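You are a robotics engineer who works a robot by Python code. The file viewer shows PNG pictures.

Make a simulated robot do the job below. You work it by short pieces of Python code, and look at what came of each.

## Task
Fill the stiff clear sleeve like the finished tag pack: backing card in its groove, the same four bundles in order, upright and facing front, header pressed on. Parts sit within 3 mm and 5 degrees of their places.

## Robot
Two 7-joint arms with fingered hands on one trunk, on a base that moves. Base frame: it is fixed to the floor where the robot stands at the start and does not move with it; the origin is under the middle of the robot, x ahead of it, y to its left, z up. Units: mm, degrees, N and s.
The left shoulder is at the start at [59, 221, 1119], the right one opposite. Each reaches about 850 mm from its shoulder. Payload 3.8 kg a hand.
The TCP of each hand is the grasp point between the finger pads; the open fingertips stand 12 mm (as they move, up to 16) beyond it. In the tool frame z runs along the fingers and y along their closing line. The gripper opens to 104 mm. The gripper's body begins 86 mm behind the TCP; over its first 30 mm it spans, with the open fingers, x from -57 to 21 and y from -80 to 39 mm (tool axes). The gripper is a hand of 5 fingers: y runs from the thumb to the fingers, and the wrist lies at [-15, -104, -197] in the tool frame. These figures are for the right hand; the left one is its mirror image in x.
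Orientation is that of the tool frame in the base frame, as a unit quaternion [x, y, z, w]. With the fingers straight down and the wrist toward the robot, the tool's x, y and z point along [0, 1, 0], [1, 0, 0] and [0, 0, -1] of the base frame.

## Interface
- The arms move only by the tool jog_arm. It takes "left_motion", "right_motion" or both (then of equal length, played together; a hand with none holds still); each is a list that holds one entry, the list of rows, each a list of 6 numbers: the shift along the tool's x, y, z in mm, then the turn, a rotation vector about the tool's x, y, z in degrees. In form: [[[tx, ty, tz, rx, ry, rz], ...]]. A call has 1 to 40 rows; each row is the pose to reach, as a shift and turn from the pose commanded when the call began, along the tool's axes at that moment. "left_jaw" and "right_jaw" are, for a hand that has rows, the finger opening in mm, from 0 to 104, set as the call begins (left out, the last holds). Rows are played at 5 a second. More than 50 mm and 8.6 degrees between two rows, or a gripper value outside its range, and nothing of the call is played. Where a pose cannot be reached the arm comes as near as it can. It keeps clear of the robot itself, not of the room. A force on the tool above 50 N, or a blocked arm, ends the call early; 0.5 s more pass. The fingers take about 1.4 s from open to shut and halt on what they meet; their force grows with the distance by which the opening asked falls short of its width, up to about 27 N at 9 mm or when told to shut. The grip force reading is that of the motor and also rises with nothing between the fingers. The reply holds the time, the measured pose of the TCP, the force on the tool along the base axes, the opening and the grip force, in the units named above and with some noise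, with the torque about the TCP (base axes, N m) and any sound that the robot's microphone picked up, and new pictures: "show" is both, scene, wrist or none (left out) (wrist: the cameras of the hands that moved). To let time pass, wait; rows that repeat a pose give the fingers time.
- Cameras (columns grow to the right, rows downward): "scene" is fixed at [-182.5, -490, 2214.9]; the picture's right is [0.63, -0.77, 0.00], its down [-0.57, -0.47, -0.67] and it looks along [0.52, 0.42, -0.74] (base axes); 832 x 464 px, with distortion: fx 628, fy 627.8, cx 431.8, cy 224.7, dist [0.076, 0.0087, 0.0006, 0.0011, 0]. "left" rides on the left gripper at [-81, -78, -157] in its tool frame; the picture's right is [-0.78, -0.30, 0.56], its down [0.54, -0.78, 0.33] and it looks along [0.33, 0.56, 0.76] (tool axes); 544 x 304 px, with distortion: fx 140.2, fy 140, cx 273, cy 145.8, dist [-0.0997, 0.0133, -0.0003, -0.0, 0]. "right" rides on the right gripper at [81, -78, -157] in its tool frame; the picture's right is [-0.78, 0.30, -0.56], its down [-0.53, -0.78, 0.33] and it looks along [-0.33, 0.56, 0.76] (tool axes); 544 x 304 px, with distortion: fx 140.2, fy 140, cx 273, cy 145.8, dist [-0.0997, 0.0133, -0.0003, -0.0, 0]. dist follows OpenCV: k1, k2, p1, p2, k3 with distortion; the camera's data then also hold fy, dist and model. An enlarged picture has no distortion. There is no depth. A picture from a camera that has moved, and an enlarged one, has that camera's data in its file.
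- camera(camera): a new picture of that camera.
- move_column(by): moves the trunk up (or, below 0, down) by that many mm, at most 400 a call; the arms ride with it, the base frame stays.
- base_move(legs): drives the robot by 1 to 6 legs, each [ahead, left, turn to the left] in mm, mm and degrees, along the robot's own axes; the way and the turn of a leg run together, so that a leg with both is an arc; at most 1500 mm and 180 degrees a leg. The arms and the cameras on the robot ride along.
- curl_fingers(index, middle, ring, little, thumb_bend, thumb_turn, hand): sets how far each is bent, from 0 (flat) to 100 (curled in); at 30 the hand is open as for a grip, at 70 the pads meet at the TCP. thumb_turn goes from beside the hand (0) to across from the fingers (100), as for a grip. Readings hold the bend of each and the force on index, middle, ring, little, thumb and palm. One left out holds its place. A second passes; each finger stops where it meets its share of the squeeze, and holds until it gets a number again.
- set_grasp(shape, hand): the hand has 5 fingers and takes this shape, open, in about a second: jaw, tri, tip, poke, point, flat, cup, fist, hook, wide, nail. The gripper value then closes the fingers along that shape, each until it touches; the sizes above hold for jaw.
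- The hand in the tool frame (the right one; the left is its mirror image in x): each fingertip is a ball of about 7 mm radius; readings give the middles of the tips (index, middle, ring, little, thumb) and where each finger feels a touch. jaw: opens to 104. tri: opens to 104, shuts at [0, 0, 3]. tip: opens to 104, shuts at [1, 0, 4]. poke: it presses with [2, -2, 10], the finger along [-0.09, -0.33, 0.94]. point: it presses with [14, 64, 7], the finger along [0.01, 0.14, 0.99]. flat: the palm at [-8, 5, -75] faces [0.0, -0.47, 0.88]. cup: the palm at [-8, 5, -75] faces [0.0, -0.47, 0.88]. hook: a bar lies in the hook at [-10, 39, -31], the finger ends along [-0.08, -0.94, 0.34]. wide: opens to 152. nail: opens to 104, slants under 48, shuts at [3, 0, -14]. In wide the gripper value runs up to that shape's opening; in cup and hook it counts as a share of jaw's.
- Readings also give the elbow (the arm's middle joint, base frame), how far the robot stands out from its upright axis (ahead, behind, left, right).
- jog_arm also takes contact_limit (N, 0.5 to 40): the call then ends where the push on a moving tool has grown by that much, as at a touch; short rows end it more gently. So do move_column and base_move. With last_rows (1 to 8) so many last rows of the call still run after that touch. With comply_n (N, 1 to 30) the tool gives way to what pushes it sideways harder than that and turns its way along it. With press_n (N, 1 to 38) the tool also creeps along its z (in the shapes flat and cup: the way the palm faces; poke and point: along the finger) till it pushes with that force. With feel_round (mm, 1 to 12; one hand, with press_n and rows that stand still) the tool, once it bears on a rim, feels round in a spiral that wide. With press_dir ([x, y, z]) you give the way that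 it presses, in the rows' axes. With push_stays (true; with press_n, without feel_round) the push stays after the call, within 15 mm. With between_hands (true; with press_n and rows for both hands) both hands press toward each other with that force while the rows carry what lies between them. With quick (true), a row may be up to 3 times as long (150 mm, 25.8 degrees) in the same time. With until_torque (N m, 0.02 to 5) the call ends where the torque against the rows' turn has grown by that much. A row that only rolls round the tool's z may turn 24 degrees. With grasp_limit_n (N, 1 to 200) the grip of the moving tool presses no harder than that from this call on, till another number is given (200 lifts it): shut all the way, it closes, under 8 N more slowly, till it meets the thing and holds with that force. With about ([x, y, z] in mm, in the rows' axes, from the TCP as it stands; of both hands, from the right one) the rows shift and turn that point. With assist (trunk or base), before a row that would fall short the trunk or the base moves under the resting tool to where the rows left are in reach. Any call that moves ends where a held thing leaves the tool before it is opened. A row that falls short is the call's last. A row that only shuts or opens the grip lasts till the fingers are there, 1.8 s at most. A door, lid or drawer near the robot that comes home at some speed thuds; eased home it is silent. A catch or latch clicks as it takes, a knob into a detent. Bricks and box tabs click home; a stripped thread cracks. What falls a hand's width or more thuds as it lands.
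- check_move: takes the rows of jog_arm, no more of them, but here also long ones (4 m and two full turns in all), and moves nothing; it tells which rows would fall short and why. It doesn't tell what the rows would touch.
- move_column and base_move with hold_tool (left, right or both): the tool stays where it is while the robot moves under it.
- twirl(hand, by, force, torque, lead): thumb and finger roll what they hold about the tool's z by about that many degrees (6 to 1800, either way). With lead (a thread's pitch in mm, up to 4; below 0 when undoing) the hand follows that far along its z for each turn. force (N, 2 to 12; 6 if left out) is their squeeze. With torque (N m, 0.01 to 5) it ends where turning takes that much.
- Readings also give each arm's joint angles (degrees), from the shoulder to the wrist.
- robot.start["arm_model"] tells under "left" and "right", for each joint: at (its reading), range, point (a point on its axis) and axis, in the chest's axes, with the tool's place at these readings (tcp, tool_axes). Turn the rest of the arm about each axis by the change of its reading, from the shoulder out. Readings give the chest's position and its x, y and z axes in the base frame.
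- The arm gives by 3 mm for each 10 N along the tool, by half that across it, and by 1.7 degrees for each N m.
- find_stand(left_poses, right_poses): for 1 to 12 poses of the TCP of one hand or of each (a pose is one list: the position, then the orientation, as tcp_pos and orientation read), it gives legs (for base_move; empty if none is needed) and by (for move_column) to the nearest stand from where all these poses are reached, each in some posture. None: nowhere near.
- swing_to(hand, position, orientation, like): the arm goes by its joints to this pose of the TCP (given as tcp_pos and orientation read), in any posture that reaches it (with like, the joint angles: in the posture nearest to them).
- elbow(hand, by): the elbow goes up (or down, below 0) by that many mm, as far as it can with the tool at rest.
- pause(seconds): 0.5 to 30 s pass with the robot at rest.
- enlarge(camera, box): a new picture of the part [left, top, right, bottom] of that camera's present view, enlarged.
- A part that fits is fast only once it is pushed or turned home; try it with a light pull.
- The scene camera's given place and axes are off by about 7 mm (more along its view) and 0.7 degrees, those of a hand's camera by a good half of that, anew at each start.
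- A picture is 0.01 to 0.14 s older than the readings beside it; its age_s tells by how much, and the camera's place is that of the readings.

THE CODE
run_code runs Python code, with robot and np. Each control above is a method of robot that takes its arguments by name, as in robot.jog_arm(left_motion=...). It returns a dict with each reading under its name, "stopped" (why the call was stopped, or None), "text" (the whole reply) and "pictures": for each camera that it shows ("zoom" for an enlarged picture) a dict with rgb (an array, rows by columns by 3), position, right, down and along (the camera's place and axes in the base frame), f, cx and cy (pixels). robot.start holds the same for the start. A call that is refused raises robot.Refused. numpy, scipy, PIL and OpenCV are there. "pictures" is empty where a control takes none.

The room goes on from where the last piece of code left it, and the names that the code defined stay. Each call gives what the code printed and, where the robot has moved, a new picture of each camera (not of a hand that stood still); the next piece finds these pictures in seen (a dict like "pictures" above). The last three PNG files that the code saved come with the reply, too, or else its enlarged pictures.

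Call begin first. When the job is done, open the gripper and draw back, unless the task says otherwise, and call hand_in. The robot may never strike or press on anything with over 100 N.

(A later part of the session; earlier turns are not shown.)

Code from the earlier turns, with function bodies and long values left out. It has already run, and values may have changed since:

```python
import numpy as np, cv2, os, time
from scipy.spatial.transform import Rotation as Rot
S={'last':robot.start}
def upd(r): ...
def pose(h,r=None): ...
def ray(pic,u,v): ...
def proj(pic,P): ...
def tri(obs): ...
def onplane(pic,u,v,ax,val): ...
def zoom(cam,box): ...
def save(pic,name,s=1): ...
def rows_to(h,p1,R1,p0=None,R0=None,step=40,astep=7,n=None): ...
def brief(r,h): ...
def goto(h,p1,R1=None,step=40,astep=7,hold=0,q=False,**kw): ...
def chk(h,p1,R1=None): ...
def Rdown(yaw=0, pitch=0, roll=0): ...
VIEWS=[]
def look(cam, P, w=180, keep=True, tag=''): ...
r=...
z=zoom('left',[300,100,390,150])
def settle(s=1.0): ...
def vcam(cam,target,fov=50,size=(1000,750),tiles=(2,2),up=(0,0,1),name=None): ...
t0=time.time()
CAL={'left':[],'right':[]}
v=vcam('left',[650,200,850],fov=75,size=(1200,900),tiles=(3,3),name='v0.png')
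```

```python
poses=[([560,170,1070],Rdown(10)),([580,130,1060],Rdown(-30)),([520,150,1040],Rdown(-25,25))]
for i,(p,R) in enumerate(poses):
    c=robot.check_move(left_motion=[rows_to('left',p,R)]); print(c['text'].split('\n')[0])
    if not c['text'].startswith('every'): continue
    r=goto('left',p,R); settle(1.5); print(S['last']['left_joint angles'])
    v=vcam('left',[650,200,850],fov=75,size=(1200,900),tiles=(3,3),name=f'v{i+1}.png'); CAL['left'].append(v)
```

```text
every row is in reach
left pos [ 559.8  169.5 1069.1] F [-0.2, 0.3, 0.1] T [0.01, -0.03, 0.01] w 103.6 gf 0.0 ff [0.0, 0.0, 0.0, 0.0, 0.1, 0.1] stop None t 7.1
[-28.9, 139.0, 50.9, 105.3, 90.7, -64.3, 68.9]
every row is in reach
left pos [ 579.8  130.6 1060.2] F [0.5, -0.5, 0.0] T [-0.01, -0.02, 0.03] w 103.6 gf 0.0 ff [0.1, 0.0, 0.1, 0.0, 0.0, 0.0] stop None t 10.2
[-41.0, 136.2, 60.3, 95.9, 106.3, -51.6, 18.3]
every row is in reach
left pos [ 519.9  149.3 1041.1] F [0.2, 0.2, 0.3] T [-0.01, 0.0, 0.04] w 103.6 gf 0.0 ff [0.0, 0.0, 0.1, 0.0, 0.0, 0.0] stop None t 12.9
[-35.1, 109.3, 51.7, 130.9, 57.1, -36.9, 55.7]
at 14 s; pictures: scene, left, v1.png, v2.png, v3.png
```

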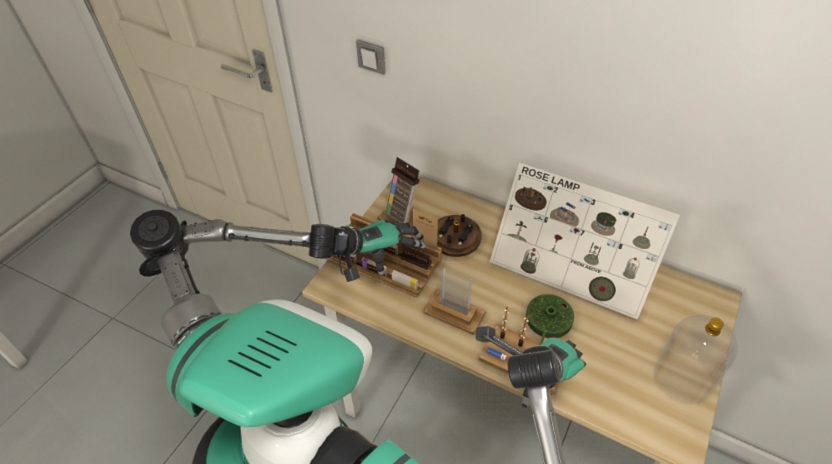

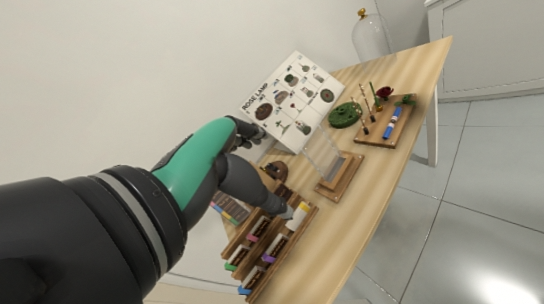

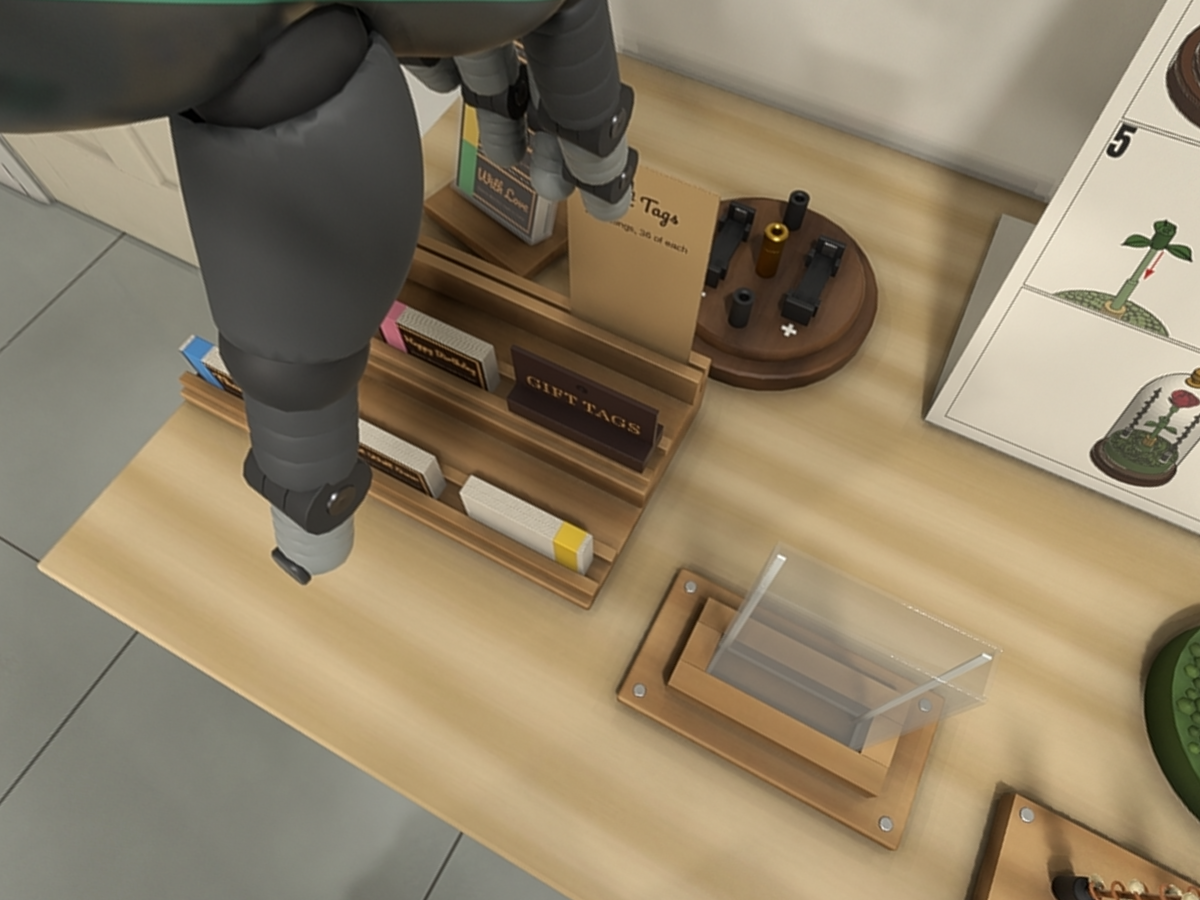

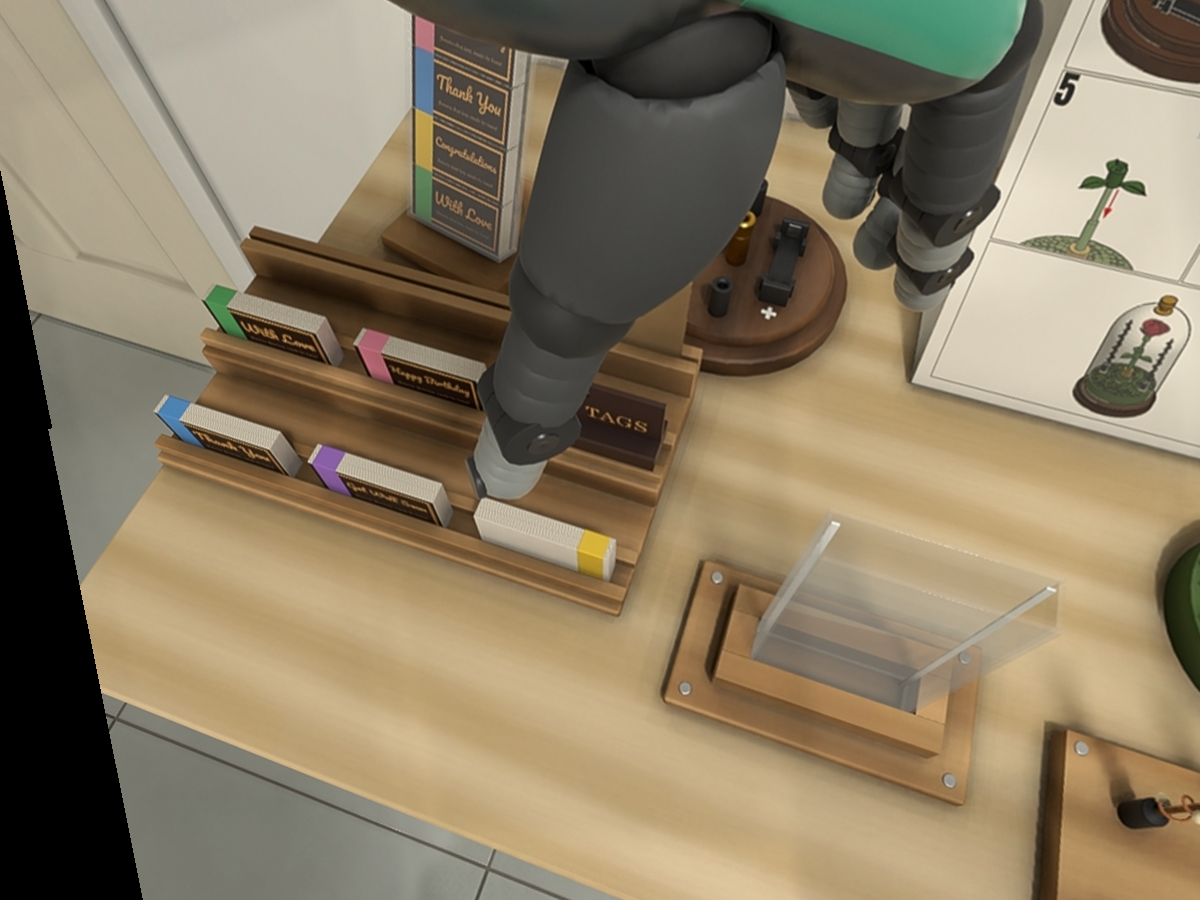

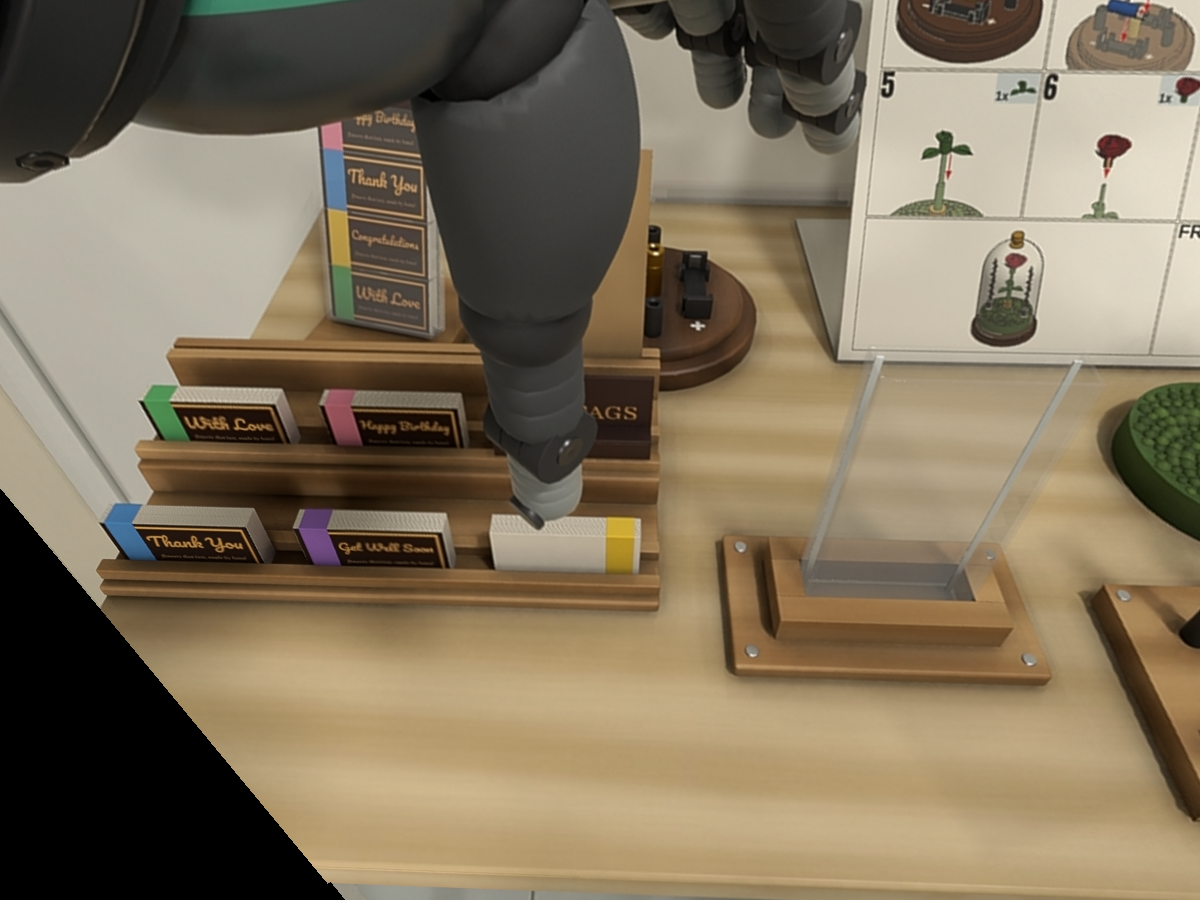

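```python
def safe_goto(h,p,R,**kw):
    c=robot.check_move(**{h+'_motion':[rows_to(h,p,R)]})
    if not c['text'].startswith('every'):
        print('NOT OK',p,c['text']); return None
    return goto(h,p,R,**kw)
poses=[([560,330,1090],Rdown(0,0,-20)),([660,330,1100],Rdown(55)),([720,260,1110],Rdown(95))]
for i,(p,R) in enumerate(poses):
    r=safe_goto('left',p,R)
    if r is None: continue
    settle(1.5); print(S['last']['left_joint angles'])
    v=vcam('left',[650,200,850],fov=75,size=(1200,900),tiles=(3,3),up=(1,0.17,0),name=f'v{i+4}.png'); CAL['left'].append(v)
```

```text
left pos [ 560.8  331.3 1091. ] F [0.8, 0.4, 0.4] T [-0.01, 0.01, 0.01] w 103.6 gf 0.1 ff [0.0, 0.1, 0.0, 0.0, 0.1, 0.1] stop None t 15.9
[-28.2, 108.2, 51.7, 94.7, 109.7, -59.1, 25.1]
left pos [ 659.5  329.6 1098.6] F [0.1, -0.2, 0.0] T [0.04, -0.02, 0.0] w 103.6 gf 0.2 ff [0.0, 0.0, 0.1, 0.0, 0.0, 0.0] stop None t 19.8
[-45.2, 147.1, 57.9, 64.0, 84.2, -86.0, 78.6]
NOT OK [720, 260, 1110] left hand would fall short: row 1, 2, 3, 4, 5, 6 (row 1: joint 2 at its end (1 is at the shoulder); short by 7.0 mm and 3.0 degrees; no clear posture reaches the last pose from here; it does with the base 200.0 mm ahead and 0.0 to the left; with assist the robot looks for a place from which the rows are in reach)
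left fingertips at the last pose, as now bent (base frame): [[721.0, 320.0, 1108.0], [704.0, 319.0, 1107.0], [687.0, 319.0, 1111.0], [673.0, 314.0, 1130.0], [726.0, 203.0, 1109.0]]
at 21 s; pictures: scene, left, v4.png, v5.png
```

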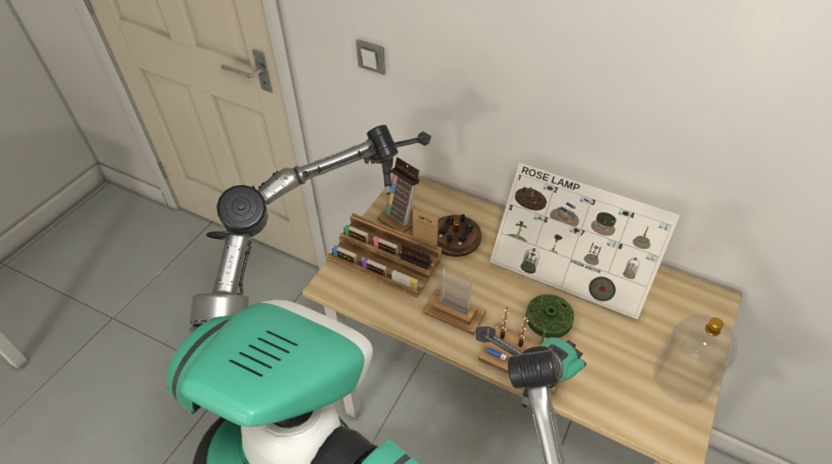

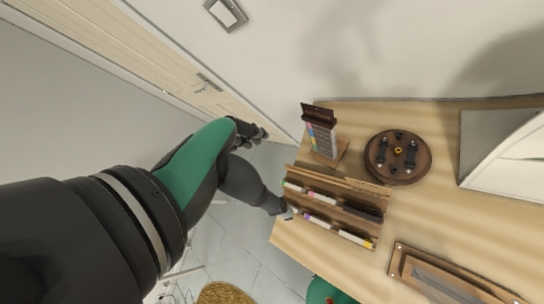

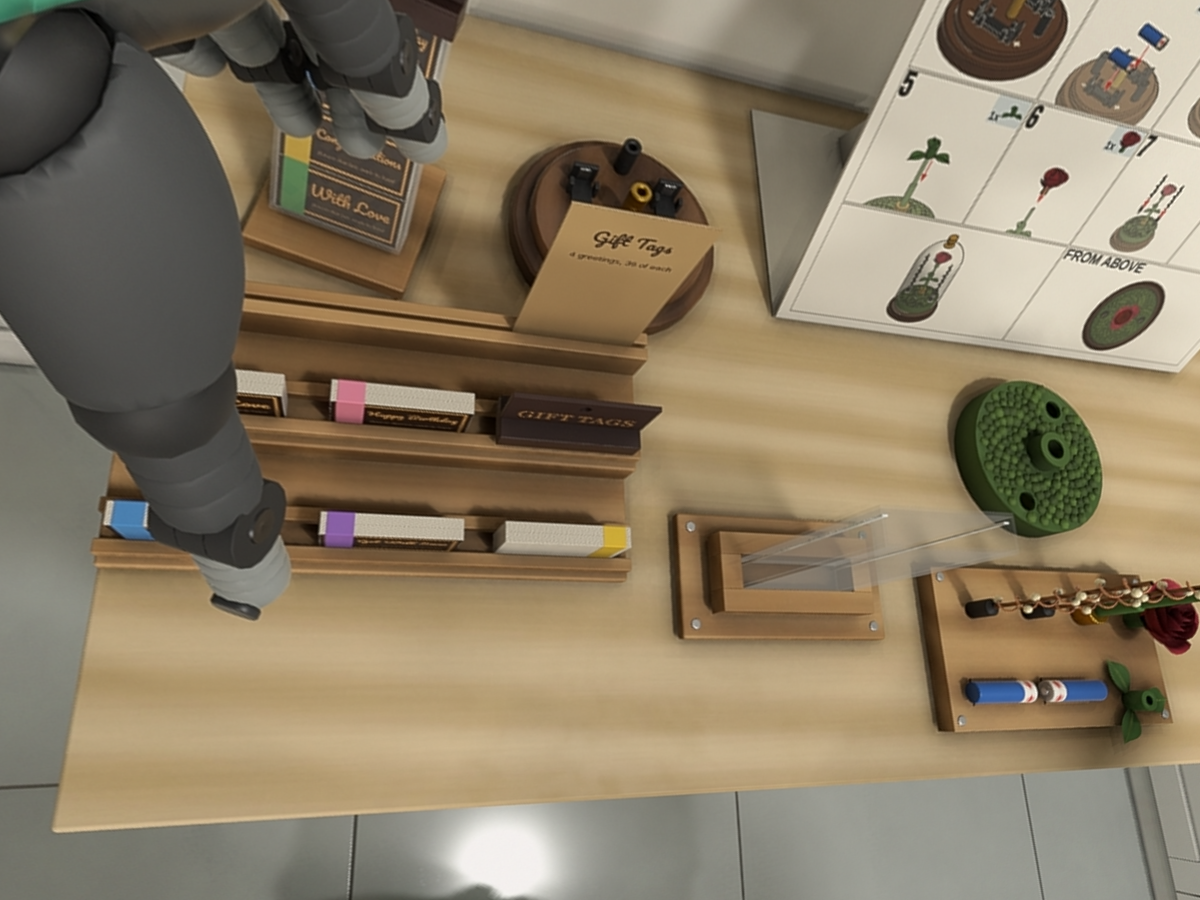

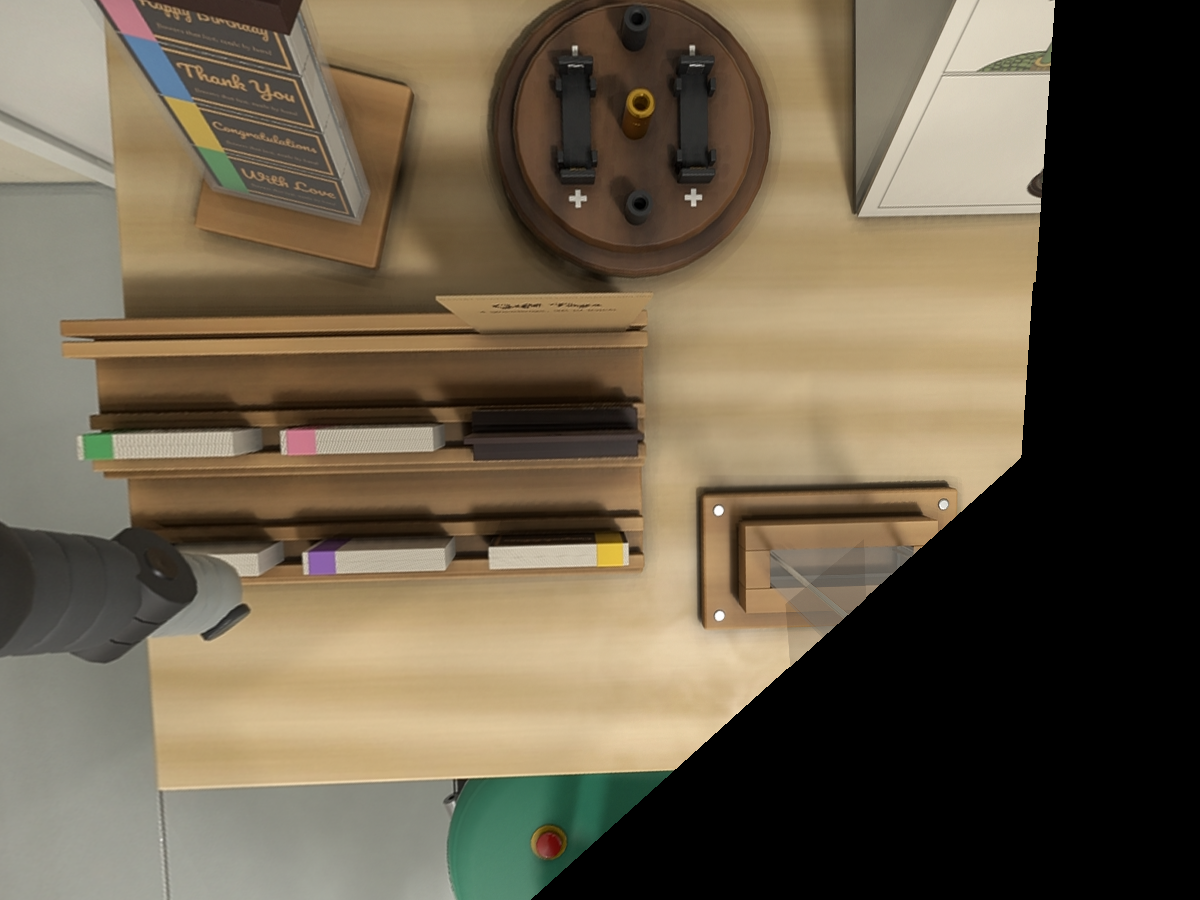

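```python
from scipy.optimize import least_squares
OBS={'left':{
0:dict(BL=(742,502),FL=(772,607),FR=(995,559),tBL=(1067,480),tFL=(1141,645),plus=(649,246),ribL=(899,436),ribR=(1073,400),brass=(590,169),poster=(792,247),cTL=(445,209),cTR=(619,177)),
1:dict(BL=(690,587),FL=(639,690),FR=(885,823),BR=(924,705),tBL=(1027,815),plus=(789,330),ribL=(781,557),ribR=(986,657),brass=(776,232),poster=(925,419),cTR=(720,197)),
2:dict(BL=(717,578),FL=(685,688),FR=(949,780),BR=(964,658),tBL=(1081,748),plus=(768,313),ribL=(835,523),ribR=(1052,588),poster=(913,383)),
3:dict(BL=(740,546),FL=(752,651),FR=(1028,659),tBL=(1123,595),plus=(697,325),ribL=(879,357),ribR=(1078,362),poster=(838,360),cTR=(652,150)),
4:dict(BL=(690,526),FL=(695,624),FR=(873,625),tBL=(939,577),tFL=(961,720),ribL=(884,516),ribR=(1006,523),poster=(777,316),cTL=(573,201),cTR=(718,226),brass=(641,189)),
5:dict(BL=(718,510),FL=(719,616),BR=(943,504),plus=(693,198),brass=(640,102),poster=(859,216),cTL=(437,296),cTR=(653,293))},'right':{}}
HE={'left':np.zeros(6),'right':np.zeros(6),'scene':np.zeros(6)}
def fix(V,he=None):
    # apply mounting correction (camera frame: shift mm, rotvec deg)
    he=HE[V['cam']] if he is None else he
    Rc=V['Rc']; dR=Rc@Rot.from_rotvec(he[3:],degrees=True).as_matrix()@Rc.T
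    W=dict(V); W['position']=V['position']+Rc@he[:3]
    for k in ('right','down','along'): W[k]=dR@V[k]
    return W
def crop_sheet(items,r=20,s=5,cols=8,name='sheet.png'):
    T=[]
    for V,(u,v),lab in items:
        M=np.array([[s,0,-(u-r)*s],[0,s,-(v-r)*s]],float)
        c=cv2.warpAffine(V['rgb'],M,(2*r*s,2*r*s),flags=cv2.INTER_CUBIC)
        cv2.drawMarker(c,(r*s,r*s),(255,0,0),cv2.MARKER_CROSS,14,1)
        cv2.putText(c,lab,(2,12),cv2.FONT_HERSHEY_SIMPLEX,0.4,(0,0,255),1); T.append(c)
    while len(T)%cols: T.append(np.zeros_like(T[0]))
    save(np.vstack([np.hstack(T[i:i+cols]) for i in range(0,len(T),cols)]),name)
def ba(cams,verbose=True,pose_sig=None):
    names=sorted({n for c in cams for o in OBS[c].values() for n in o})
    X0=[]
    names=[n for n in names if sum(n in o for c in cams for o in OBS[c].values())>=2]
    for n in names: X0.append(tri([(fix(CAL[c][i]),*o[n]) for c in cams for i,o in OBS[c].items() if n in o])[0])
    def res(x,lab=False):
        out=[];L=[]
        X=x[6*len(cams):].reshape(-1,3)
        for k,c in enumerate(cams):
            he=x[6*k:6*k+6]
            for i,o in OBS[c].items():
                W=fix(CAL[c][i],he); ns=[n for n in o if n in names]
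                e=proj(W,X[[names.index(n) for n in ns]])-np.array([o[n] for n in ns])
                out.append(e.ravel()); L.append((c,i,ns,e))
            out.append(he/(np.array([4,4,4,.4,.4,.4]) if c!='scene' else np.array([7,7,12,.7,.7,.7])))
        return L if lab else np.concatenate(out)
    s=least_squares(res,np.r_[np.concatenate([HE[c] for c in cams]),np.ravel(X0)],loss='soft_l1')
    cov=np.linalg.inv(s.jac.T@s.jac); sd=np.sqrt(np.diag(cov))
    for k,c in enumerate(cams): HE[c]=s.x[6*k:6*k+6]; print(c,HE[c],'sd',sd[6*k:6*k+6])
    X=s.x[6*len(cams):].reshape(-1,3)
    if verbose:
        for c,i,ns,e in res(s.x,True): print(c,i,'rms %.2f'%np.sqrt((e**2).mean()),'mean',e.mean(0),{n:np.round(a,1).tolist() for n,a in zip(ns,e) if abs(a).max()>1.5})
        for j,n in enumerate(names): print(n,X[j],sd[6*len(cams)+3*j:][:3])
    return dict(zip(names,X))
PT=ba(['left'])
crop_sheet([(CAL['left'][i],uv,f'{i}{n}') for i,o in OBS['left'].items() for n,uv in o.items()],r=15,s=4,cols=10)
```

```text
left [ 8.35  6.06  7.1  -0.74 -0.06 -0.48] sd [0.9  1.08 1.   0.1  0.1  0.09]
left 0 rms 1.32 mean [-1.51  0.49] {'BL': [-1.7, 0.6], 'ribR': [-1.9, 1.6], 'brass': [-3.1, 0.7], 'poster': [-1.7, 0.5], 'cTL': [-2.3, -0.8], 'cTR': [-2.1, 0.7]}
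left 1 rms 1.20 mean [ 0.63 -1.1 ] {'tBL': [-1.0, -1.6], 'ribR': [0.3, -2.2], 'poster': [1.7, -0.2], 'cTR': [2.5, -2.3]}
left 2 rms 0.34 mean [ 0.01 -0.2 ] {}
left 3 rms 1.14 mean [0.24 0.99] {'BL': [-1.0, 2.4], 'FL': [-1.5, 1.1], 'tBL': [1.3, 1.7], 'ribR': [2.1, 0.4]}
left 4 rms 1.57 mean [1.39 0.22] {'BL': [1.6, -0.4], 'FL': [2.6, -1.1], 'FR': [2.7, 0.5], 'tBL': [2.7, -0.6], 'cTR': [4.3, 2.2], 'brass': [0.2, 1.8]}
left 5 rms 0.74 mean [0.58 0.28] {'cTL': [1.9, 0.2]}
BL [622.69 119.59 805.9 ] [0.6  0.51 1.64]
BR [648.86  -7.74 803.68] [0.7  0.78 1.73]
FL [562.57 107.41 807.21] [0.47 0.51 1.47]
FR [587.78 -18.11 809.37] [0.74 0.92 1.84]
brass [817.16 206.23 855.83] [0.98 0.66 1.65]
cTL [700.25 264.27 971.33] [0.7  0.66 1.31]
cTR [714.88 192.51 971.49] [0.66 0.48 1.02]
plus [786.19 168.46 822.05] [0.89 0.61 1.36]
poster [799.43  72.73 800.56] [0.98 0.72 1.25]
ribL [603.41  85.75 956.52] [0.61 0.62 0.89]
ribR [617.86  15.48 956.43] [0.66 0.8  0.86]
tBL [631.44 -65.45 814.34] [1.09 1.32 2.36]
tFL [541.15 -93.3  801.85] [0.97 4.15 5.2 ]
at 21 s; pictures: sheet.png
```

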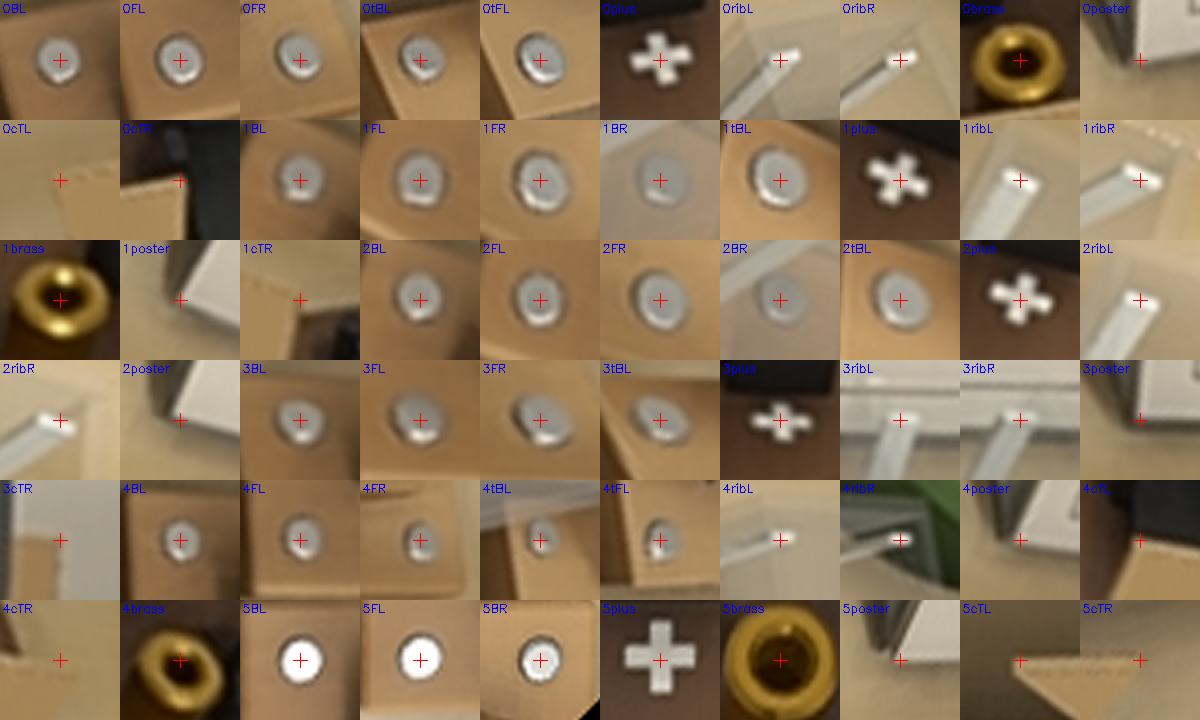

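```python
from scipy.sparse import lil_matrix
sift=cv2.SIFT_create(nfeatures=6000,contrastThreshold=0.02)
def feats(V):
    if 'kp' not in V:
        g=cv2.cvtColor(V['rgb'],cv2.COLOR_RGB2GRAY)
        m=cv2.erode((g>2).astype(np.uint8),np.ones((15,15),np.uint8))
        kp,de=sift.detectAndCompute(g,m)
        de=np.sqrt(de/de.sum(1,keepdims=True)).astype(np.float32)
        V['kp']=np.array([k.pt for k in kp])-0.25; V['de']=de
    return V['kp'],V['de']
def rays(W,uv):
    d=((uv[:,0:1]-W['cx'])/W['f'])*W['right']+((uv[:,1:2]-W['cy'])/W['f'])*W['down']+W['along']
    return d/np.linalg.norm(d,axis=1,keepdims=True)
def tracks(views,tol=3.0):
    par={}
    def find(a):
        while par.setdefault(a,a)!=a: a=par[a]
        return a
    for i in range(len(views)):
        for j in range(i+1,len(views)):
            k1,d1=feats(views[i]);k2,d2=feats(views[j])
            m=cv2.BFMatcher().knnMatch(d1,d2,k=2)
            g=np.array([(a.queryIdx,a.trainIdx) for a,b in m if a.distance<0.8*b.distance])
            if len(g)==0: continue
            A,B=fix(views[i]),fix(views[j])
            r1=rays(A,k1[g[:,0]]);r2=rays(B,k2[g[:,1]]); bb=B['position']-A['position']
            n=np.cross(r1,r2); nn=np.linalg.norm(n,axis=1)
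            dist=abs(n@bb)/nn; t=np.einsum('ij,ij->i',np.cross(bb,r2),n)/nn**2
            P=A['position']+r1*t[:,None]
            ok=(dist<tol)&(t>100)&(P[:,2]>770)&(P[:,2]<1060)&(nn>0.04)&(P[:,0]>500)&(P[:,0]<1050)
            for a,b in g[ok]: par[find((i,tuple(k1[a].round(2))))]=find((j,tuple(k2[b].round(2))))
    T={}
    for a in list(par): T.setdefault(find(a),[]).append(a)
    out=[]
    for t in T.values():
        if len({i for i,_ in t})==len(t) and len(t)>=2: out.append({i:uv for i,uv in t})
    return out
INTR={'left':np.zeros(2),'right':np.zeros(2),'scene':np.zeros(2)}
def ba2(views,TR,names,wts,psig=(0.7,0.1),isig=(0.01,0.0001),iters=2):
    cams=sorted({v['cam'] for v in views}); nc=len(cams); nv=len(views)
    for it in range(iters):
        X0=np.array([tri([(fix(views[i]),*uv) for i,uv in t.items()])[0] for t in TR])
        vi=np.array([i for t in TR for i in t]); pi=np.array([k for k,t in enumerate(TR) for i in t]); uv=np.array([u for t in TR for u in t.values()],float)
        w=np.array(wts)[pi]
        # observed rays in the nominal camera frame
        dc=np.zeros((len(vi),3))
        for i,V in enumerate(views): dc[vi==i]=rays(V,uv[vi==i])@V['Rc']
        def res(x):
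            C=x[:8*nc].reshape(nc,8); Pv=x[8*nc:8*nc+6*nv].reshape(nv,6); X=x[8*nc+6*nv:].reshape(-1,3)
            e=np.zeros((len(vi),3))
            for i,V in enumerate(views):
                c=C[cams.index(V['cam'])]; m=vi==i
                R=Rot.from_rotvec(Pv[i,3:],degrees=True).as_matrix()@V['Rc']@Rot.from_rotvec(c[3:6],degrees=True).as_matrix()
                o=V['position']+V['Rc']@c[:3]+Pv[i,:3]
                d=(X[pi[m]]-o)@R; d/=np.linalg.norm(d,axis=1,keepdims=True)
                q=dc[m]/dc[m][:,2:]; r2=(q[:,:2]**2).sum(1,keepdims=True); q[:,:2]*=(1+c[6]+c[7]*r2); q/=np.linalg.norm(q,axis=1,keepdims=True)
                e[m]=(d-q)*780
            pr=[(C[k]/np.array([4,4,4,.4,.4,.4,*isig] if cams[k]!='scene' else [7,7,12,.7,.7,.7,*isig])) for k in range(nc)]
            return np.r_[(e*w[:,None]).ravel(),np.ravel(pr),(Pv/np.array([psig[0]]*3+[psig[1]]*3)).ravel()]
        n=8*nc+6*nv+3*len(TR); Sp=lil_matrix((3*len(vi)+8*nc+6*nv,n),dtype=int)
        for k in range(len(vi)):
            c=cams.index(views[vi[k]]['cam'])
            Sp[3*k:3*k+3,8*c:8*c+8]=1; Sp[3*k:3*k+3,8*nc+6*vi[k]:8*nc+6*vi[k]+6]=1; a=8*nc+6*nv+3*pi[k]; Sp[3*k:3*k+3,a:a+3]=1
        for k in range(8*nc+6*nv): Sp[3*len(vi)+k,k]=1
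        x=np.r_[np.ravel([np.r_[HE[c],0,0] for c in cams]),np.zeros(6*nv),X0.ravel()]
        from scipy.optimize._numdiff import approx_derivative,group_columns
        from scipy.sparse.linalg import spsolve
        import scipy.sparse as sp
        Sp=Sp.tocsr(); gr=group_columns(Sp)
        for k in range(12):
            r=res(x); J=approx_derivative(res,x,method='2-point',abs_step=1e-5,sparsity=(Sp,gr))
            en=np.linalg.norm(r[:3*len(vi)].reshape(-1,3),axis=1); ww=np.r_[np.repeat(1/np.sqrt(1+(en/1.5)**2),3),np.ones(8*nc+6*nv)]
            Jw=sp.diags(ww)@J; x=x-spsolve((Jw.T@Jw+1e-8*sp.eye(n)).tocsc(),Jw.T@(ww*r))
        en=np.linalg.norm(res(x)[:3*len(vi)].reshape(-1,3),axis=1)/w
        bad={p for p,e in zip(pi,en) if e>1.6 and names[p] is None}
        X=x[8*nc+6*nv:].reshape(-1,3); out={nm:X[k] for k,nm in enumerate(names) if nm}
        print('tracks',len(TR),'median px',np.median(en).round(2),'bad',len(bad))
        keep=[k for k in range(len(TR)) if k not in bad]; TR=[TR[k] for k in keep]; names=[names[k] for k in keep]; wts=[wts[k] for k in keep]
    C=x[:8*nc].reshape(nc,8); Pv=x[8*nc:8*nc+6*nv].reshape(nv,6)
    for k,c in enumerate(cams): print(c,C[k,:6],C[k,6:].round(4).tolist())
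    print(Pv)
    return dict(zip(cams,C)),Pv,out
views=CAL['left']
OBS['left'][4].pop('cTR'); OBS['left'][3].pop('cTR')
TR=tracks(views); print(len(TR),np.bincount([len(t) for t in TR]))
def manual(views_idx):
    M={}
    for k,(c,i) in enumerate(views_idx):
        for n,uv in OBS[c].get(i,{}).items(): M.setdefault(n,{})[k]=uv
    return {n:t for n,t in M.items() if len(t)>=2}
M=manual([('left',i) for i in range(6)])
for isig in [(0.0001,0.0001),(0.01,0.003)]:
    C,Pv,out=ba2(views,TR+list(M.values()),[None]*len(TR)+list(M),[1.5]*len(TR)+[2]*len(M),psig=(1.5,0.3),isig=isig)
    for n,p in out.items(): print(n,p)
```

```text
1299 [  0   0 865 234 128  65   7]
tracks 1312 median px 0.17 bad 91
tracks 1221 median px 0.16 bad 1
left [ 1.82  2.16 -0.26 -0.34  0.18 -0.27] [0.0, -0.0]
[[-0.41  1.76 -0.49  0.08 -0.    0.08]
 [-0.25 -0.47 -0.21 -0.    0.01  0.08]
 [-0.35  0.44  0.63  0.07  0.04  0.11]
 [-0.25 -0.33  0.47  0.07  0.03 -0.01]
 [ 0.83 -0.7  -0.52 -0.03  0.07 -0.06]
 [ 0.43 -0.69  0.12 -0.09 -0.23 -0.01]]
BL [625.51 118.58 810.91]
FL [564.66 106.54 810.69]
FR [590.4  -22.35 810.59]
tBL [634.41 -70.77 816.56]
tFL [540.54 -89.73 815.53]
plus [791.27 166.97 827.64]
ribL [606.13  84.48 962.76]
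ribR [620.32  12.69 962.58]
brass [822.51 204.54 862.16]
poster [804.12  69.61 806.11]
cTL [703.34 264.67 980.69]
cTR [717.68 191.76 979.47]
BR [650.91 -10.59 810.25]
tracks 1312 median px 0.17 bad 90
tracks 1222 median px 0.16 bad 0
left [ 1.82  2.04 -0.43 -0.39  0.2  -0.25] [-0.0022, -0.001]
[[-0.34  1.76 -0.41  0.07  0.    0.05]
 [-0.23 -0.54 -0.26  0.02  0.    0.08]
 [-0.36  0.49  0.61  0.08  0.05  0.13]
 [-0.33 -0.3   0.41  0.08  0.02  0.01]
 [ 0.91 -0.73 -0.46 -0.05  0.07 -0.06]
 [ 0.34 -0.67  0.12 -0.12 -0.22 -0.02]]
BL [625.32 118.9  811.28]
FL [564.67 106.86 810.82]
FR [590.41 -21.74 810.65]
tBL [634.35 -70.02 816.57]
tFL [540.6  -88.09 816.54]
plus [790.74 167.16 827.77]
ribL [606.14  84.7  962.57]
ribR [620.4   12.98 962.27]
brass [821.96 204.62 862.22]
poster [803.54  70.09 806.25]
cTL [703.14 264.61 980.64]
cTR [717.45 191.79 979.34]
BR [650.7   -9.88 810.46]
at 21 s; pictures: none, as the robot has not moved
```

```python
HE['left']=C['left'][:6].copy()
r=safe_goto('left',[480,450,1110],Rdown(10))
poses=[([500,-60,1090],Rdown(30)),([580,20,1080],Rdown(60)),([560,60,1070],Rdown(10))]
for i,(p,R) in enumerate(poses):
    r=safe_goto('right',p,R)
    if r is None: continue
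    settle(1.5); print(S['last']['right_joint angles'])
    v=vcam('right',[650,170,850],fov=75,size=(1200,900),tiles=(3,3),up=(1,0.2,0),name=f'v{i}.png'); CAL['right'].append(v)
```

```text
left pos [ 479.6  450.  1112. ] F [1.0, -0.1, -0.2] T [-0.01, -0.01, -0.01] w 103.6 gf 0.1 ff [0.1, 0.0, 0.0, 0.0, 0.1, 0.1] stop None t 23.2
right pos [ 501.   -60.3 1089.3] F [-0.2, 0.1, 0.3] T [-0.02, -0.01, -0.02] w 103.7 gf 0.0 ff [0.0, 0.0, 0.0, 0.0, 0.1, 0.0] stop None t 25.8
[103.0, 42.5, -67.1, 109.8, -101.3, 83.5, -143.0]
NOT OK [580, 20, 1080] right hand would fall short: row 4, 5 (row 4: joint 7 at its end (1 is at the shoulder); short by 10.0 mm and 3.0 degrees; another posture of the arm reaches the last pose; with assist the robot looks for a place from which the rows are in reach)
right fingertips at the last pose, as now bent (base frame): [[603.0, 74.0, 1077.0], [618.0, 66.0, 1076.0], [633.0, 58.0, 1080.0], [645.0, 49.0, 1099.0], [550.0, -31.0, 1078.0]]
right pos [ 559.2   61.6 1069.2] F [-0.2, 0.6, -0.4] T [-0.01, 0.03, 0.01] w 103.7 gf 0.1 ff [0.0, 0.0, 0.1, 0.1, 0.0, 0.1] stop None t 29.2
[108.7, 14.5, -78.0, 86.2, -114.7, 86.9, -119.7]
at 31 s; pictures: scene, right, left, v0.png, v2.png
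```

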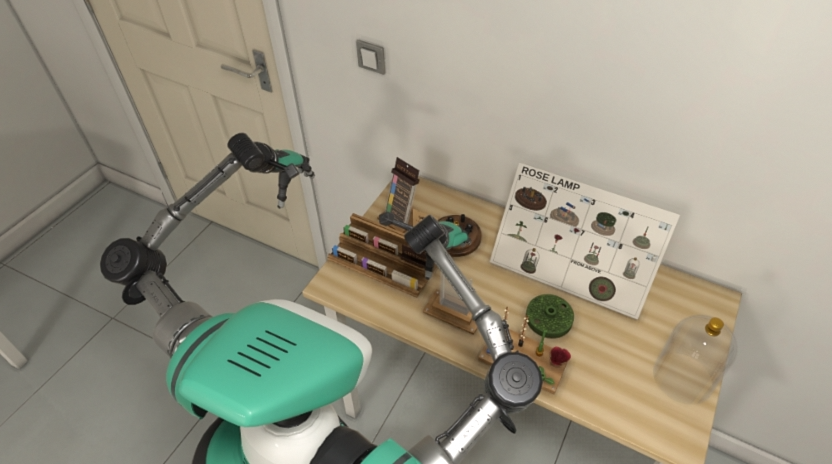

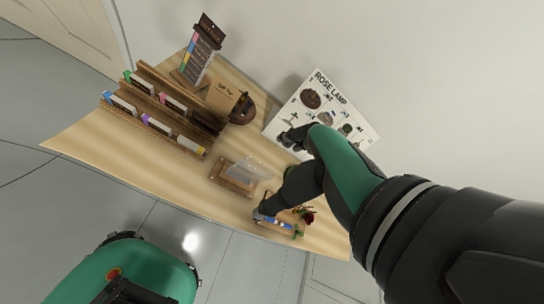

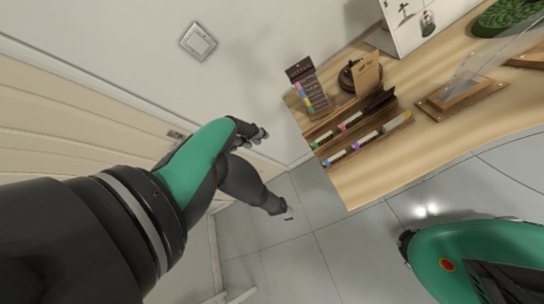

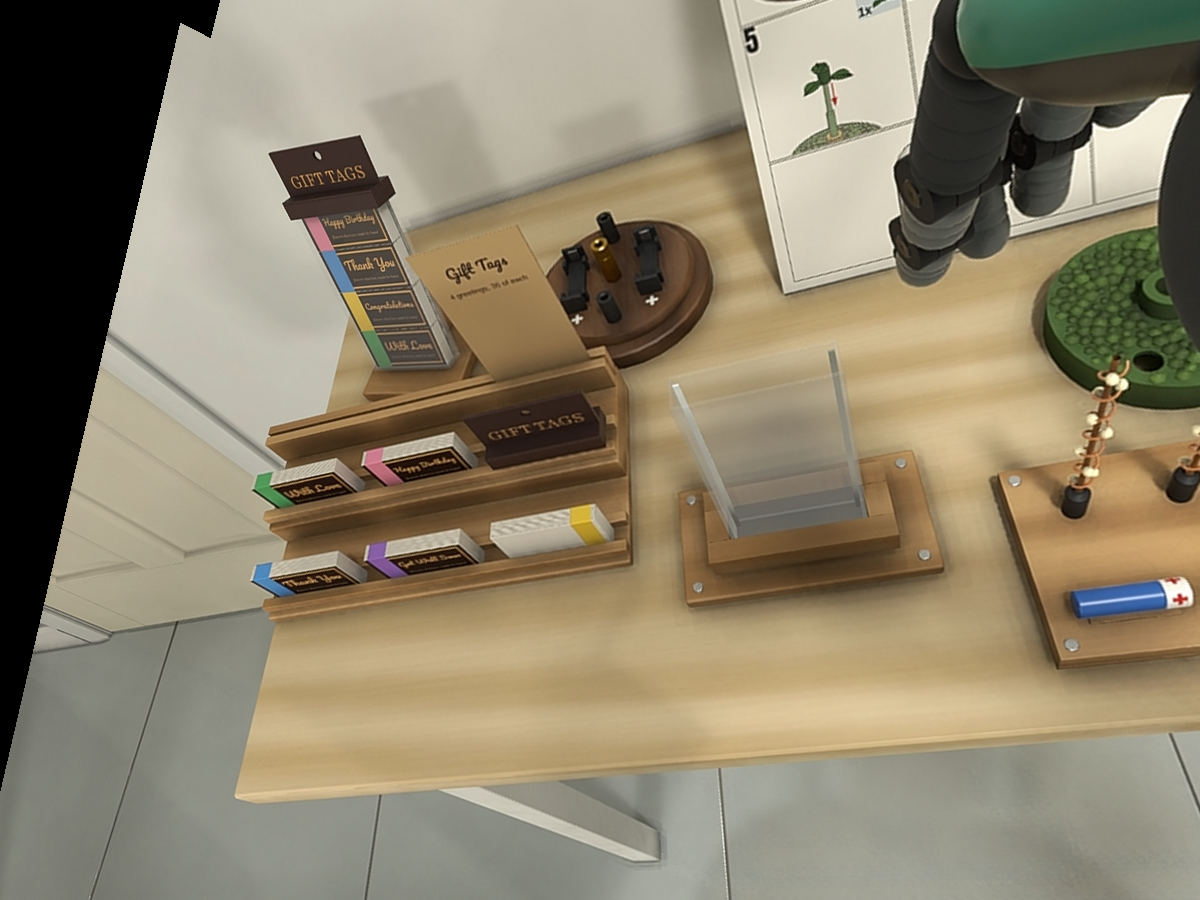

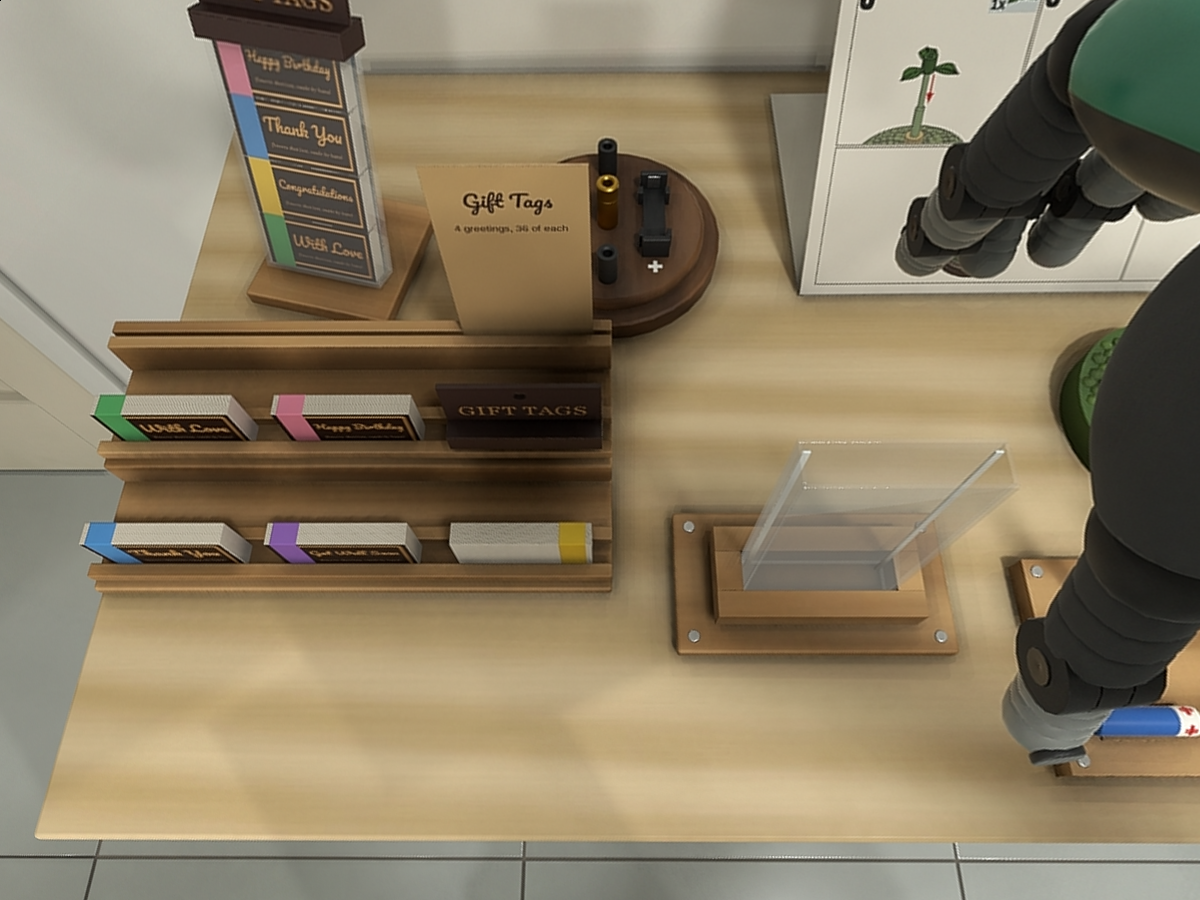

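```python
r=safe_goto('right',[695,-17,1025],Rdown(11.3))
if r:
    settle(1.5); print(S['last']['right_joint angles'])
    v=vcam('right',[680,130,850],fov=75,size=(1200,900),tiles=(3,3),up=(1,0.2,0),name='v0.png'); CAL['right'].append(v)
    top1=vcam('right',[607,47,962],fov=32,size=(1200,700),tiles=(2,2),up=(1,0.2,0),name='v1.png')
```

```text
right pos [ 695.3  -18.5 1024.9] F [-0.2, 0.4, 0.2] T [0.03, -0.01, 0.01] w 103.7 gf 0.1 ff [0.1, 0.1, 0.1, 0.0, 0.1, 0.0] stop None t 32.3
[103.7, 13.0, -79.2, 57.7, -113.0, 71.1, -145.6]
at 34 s; pictures: scene, right, v0.png, v1.png
```

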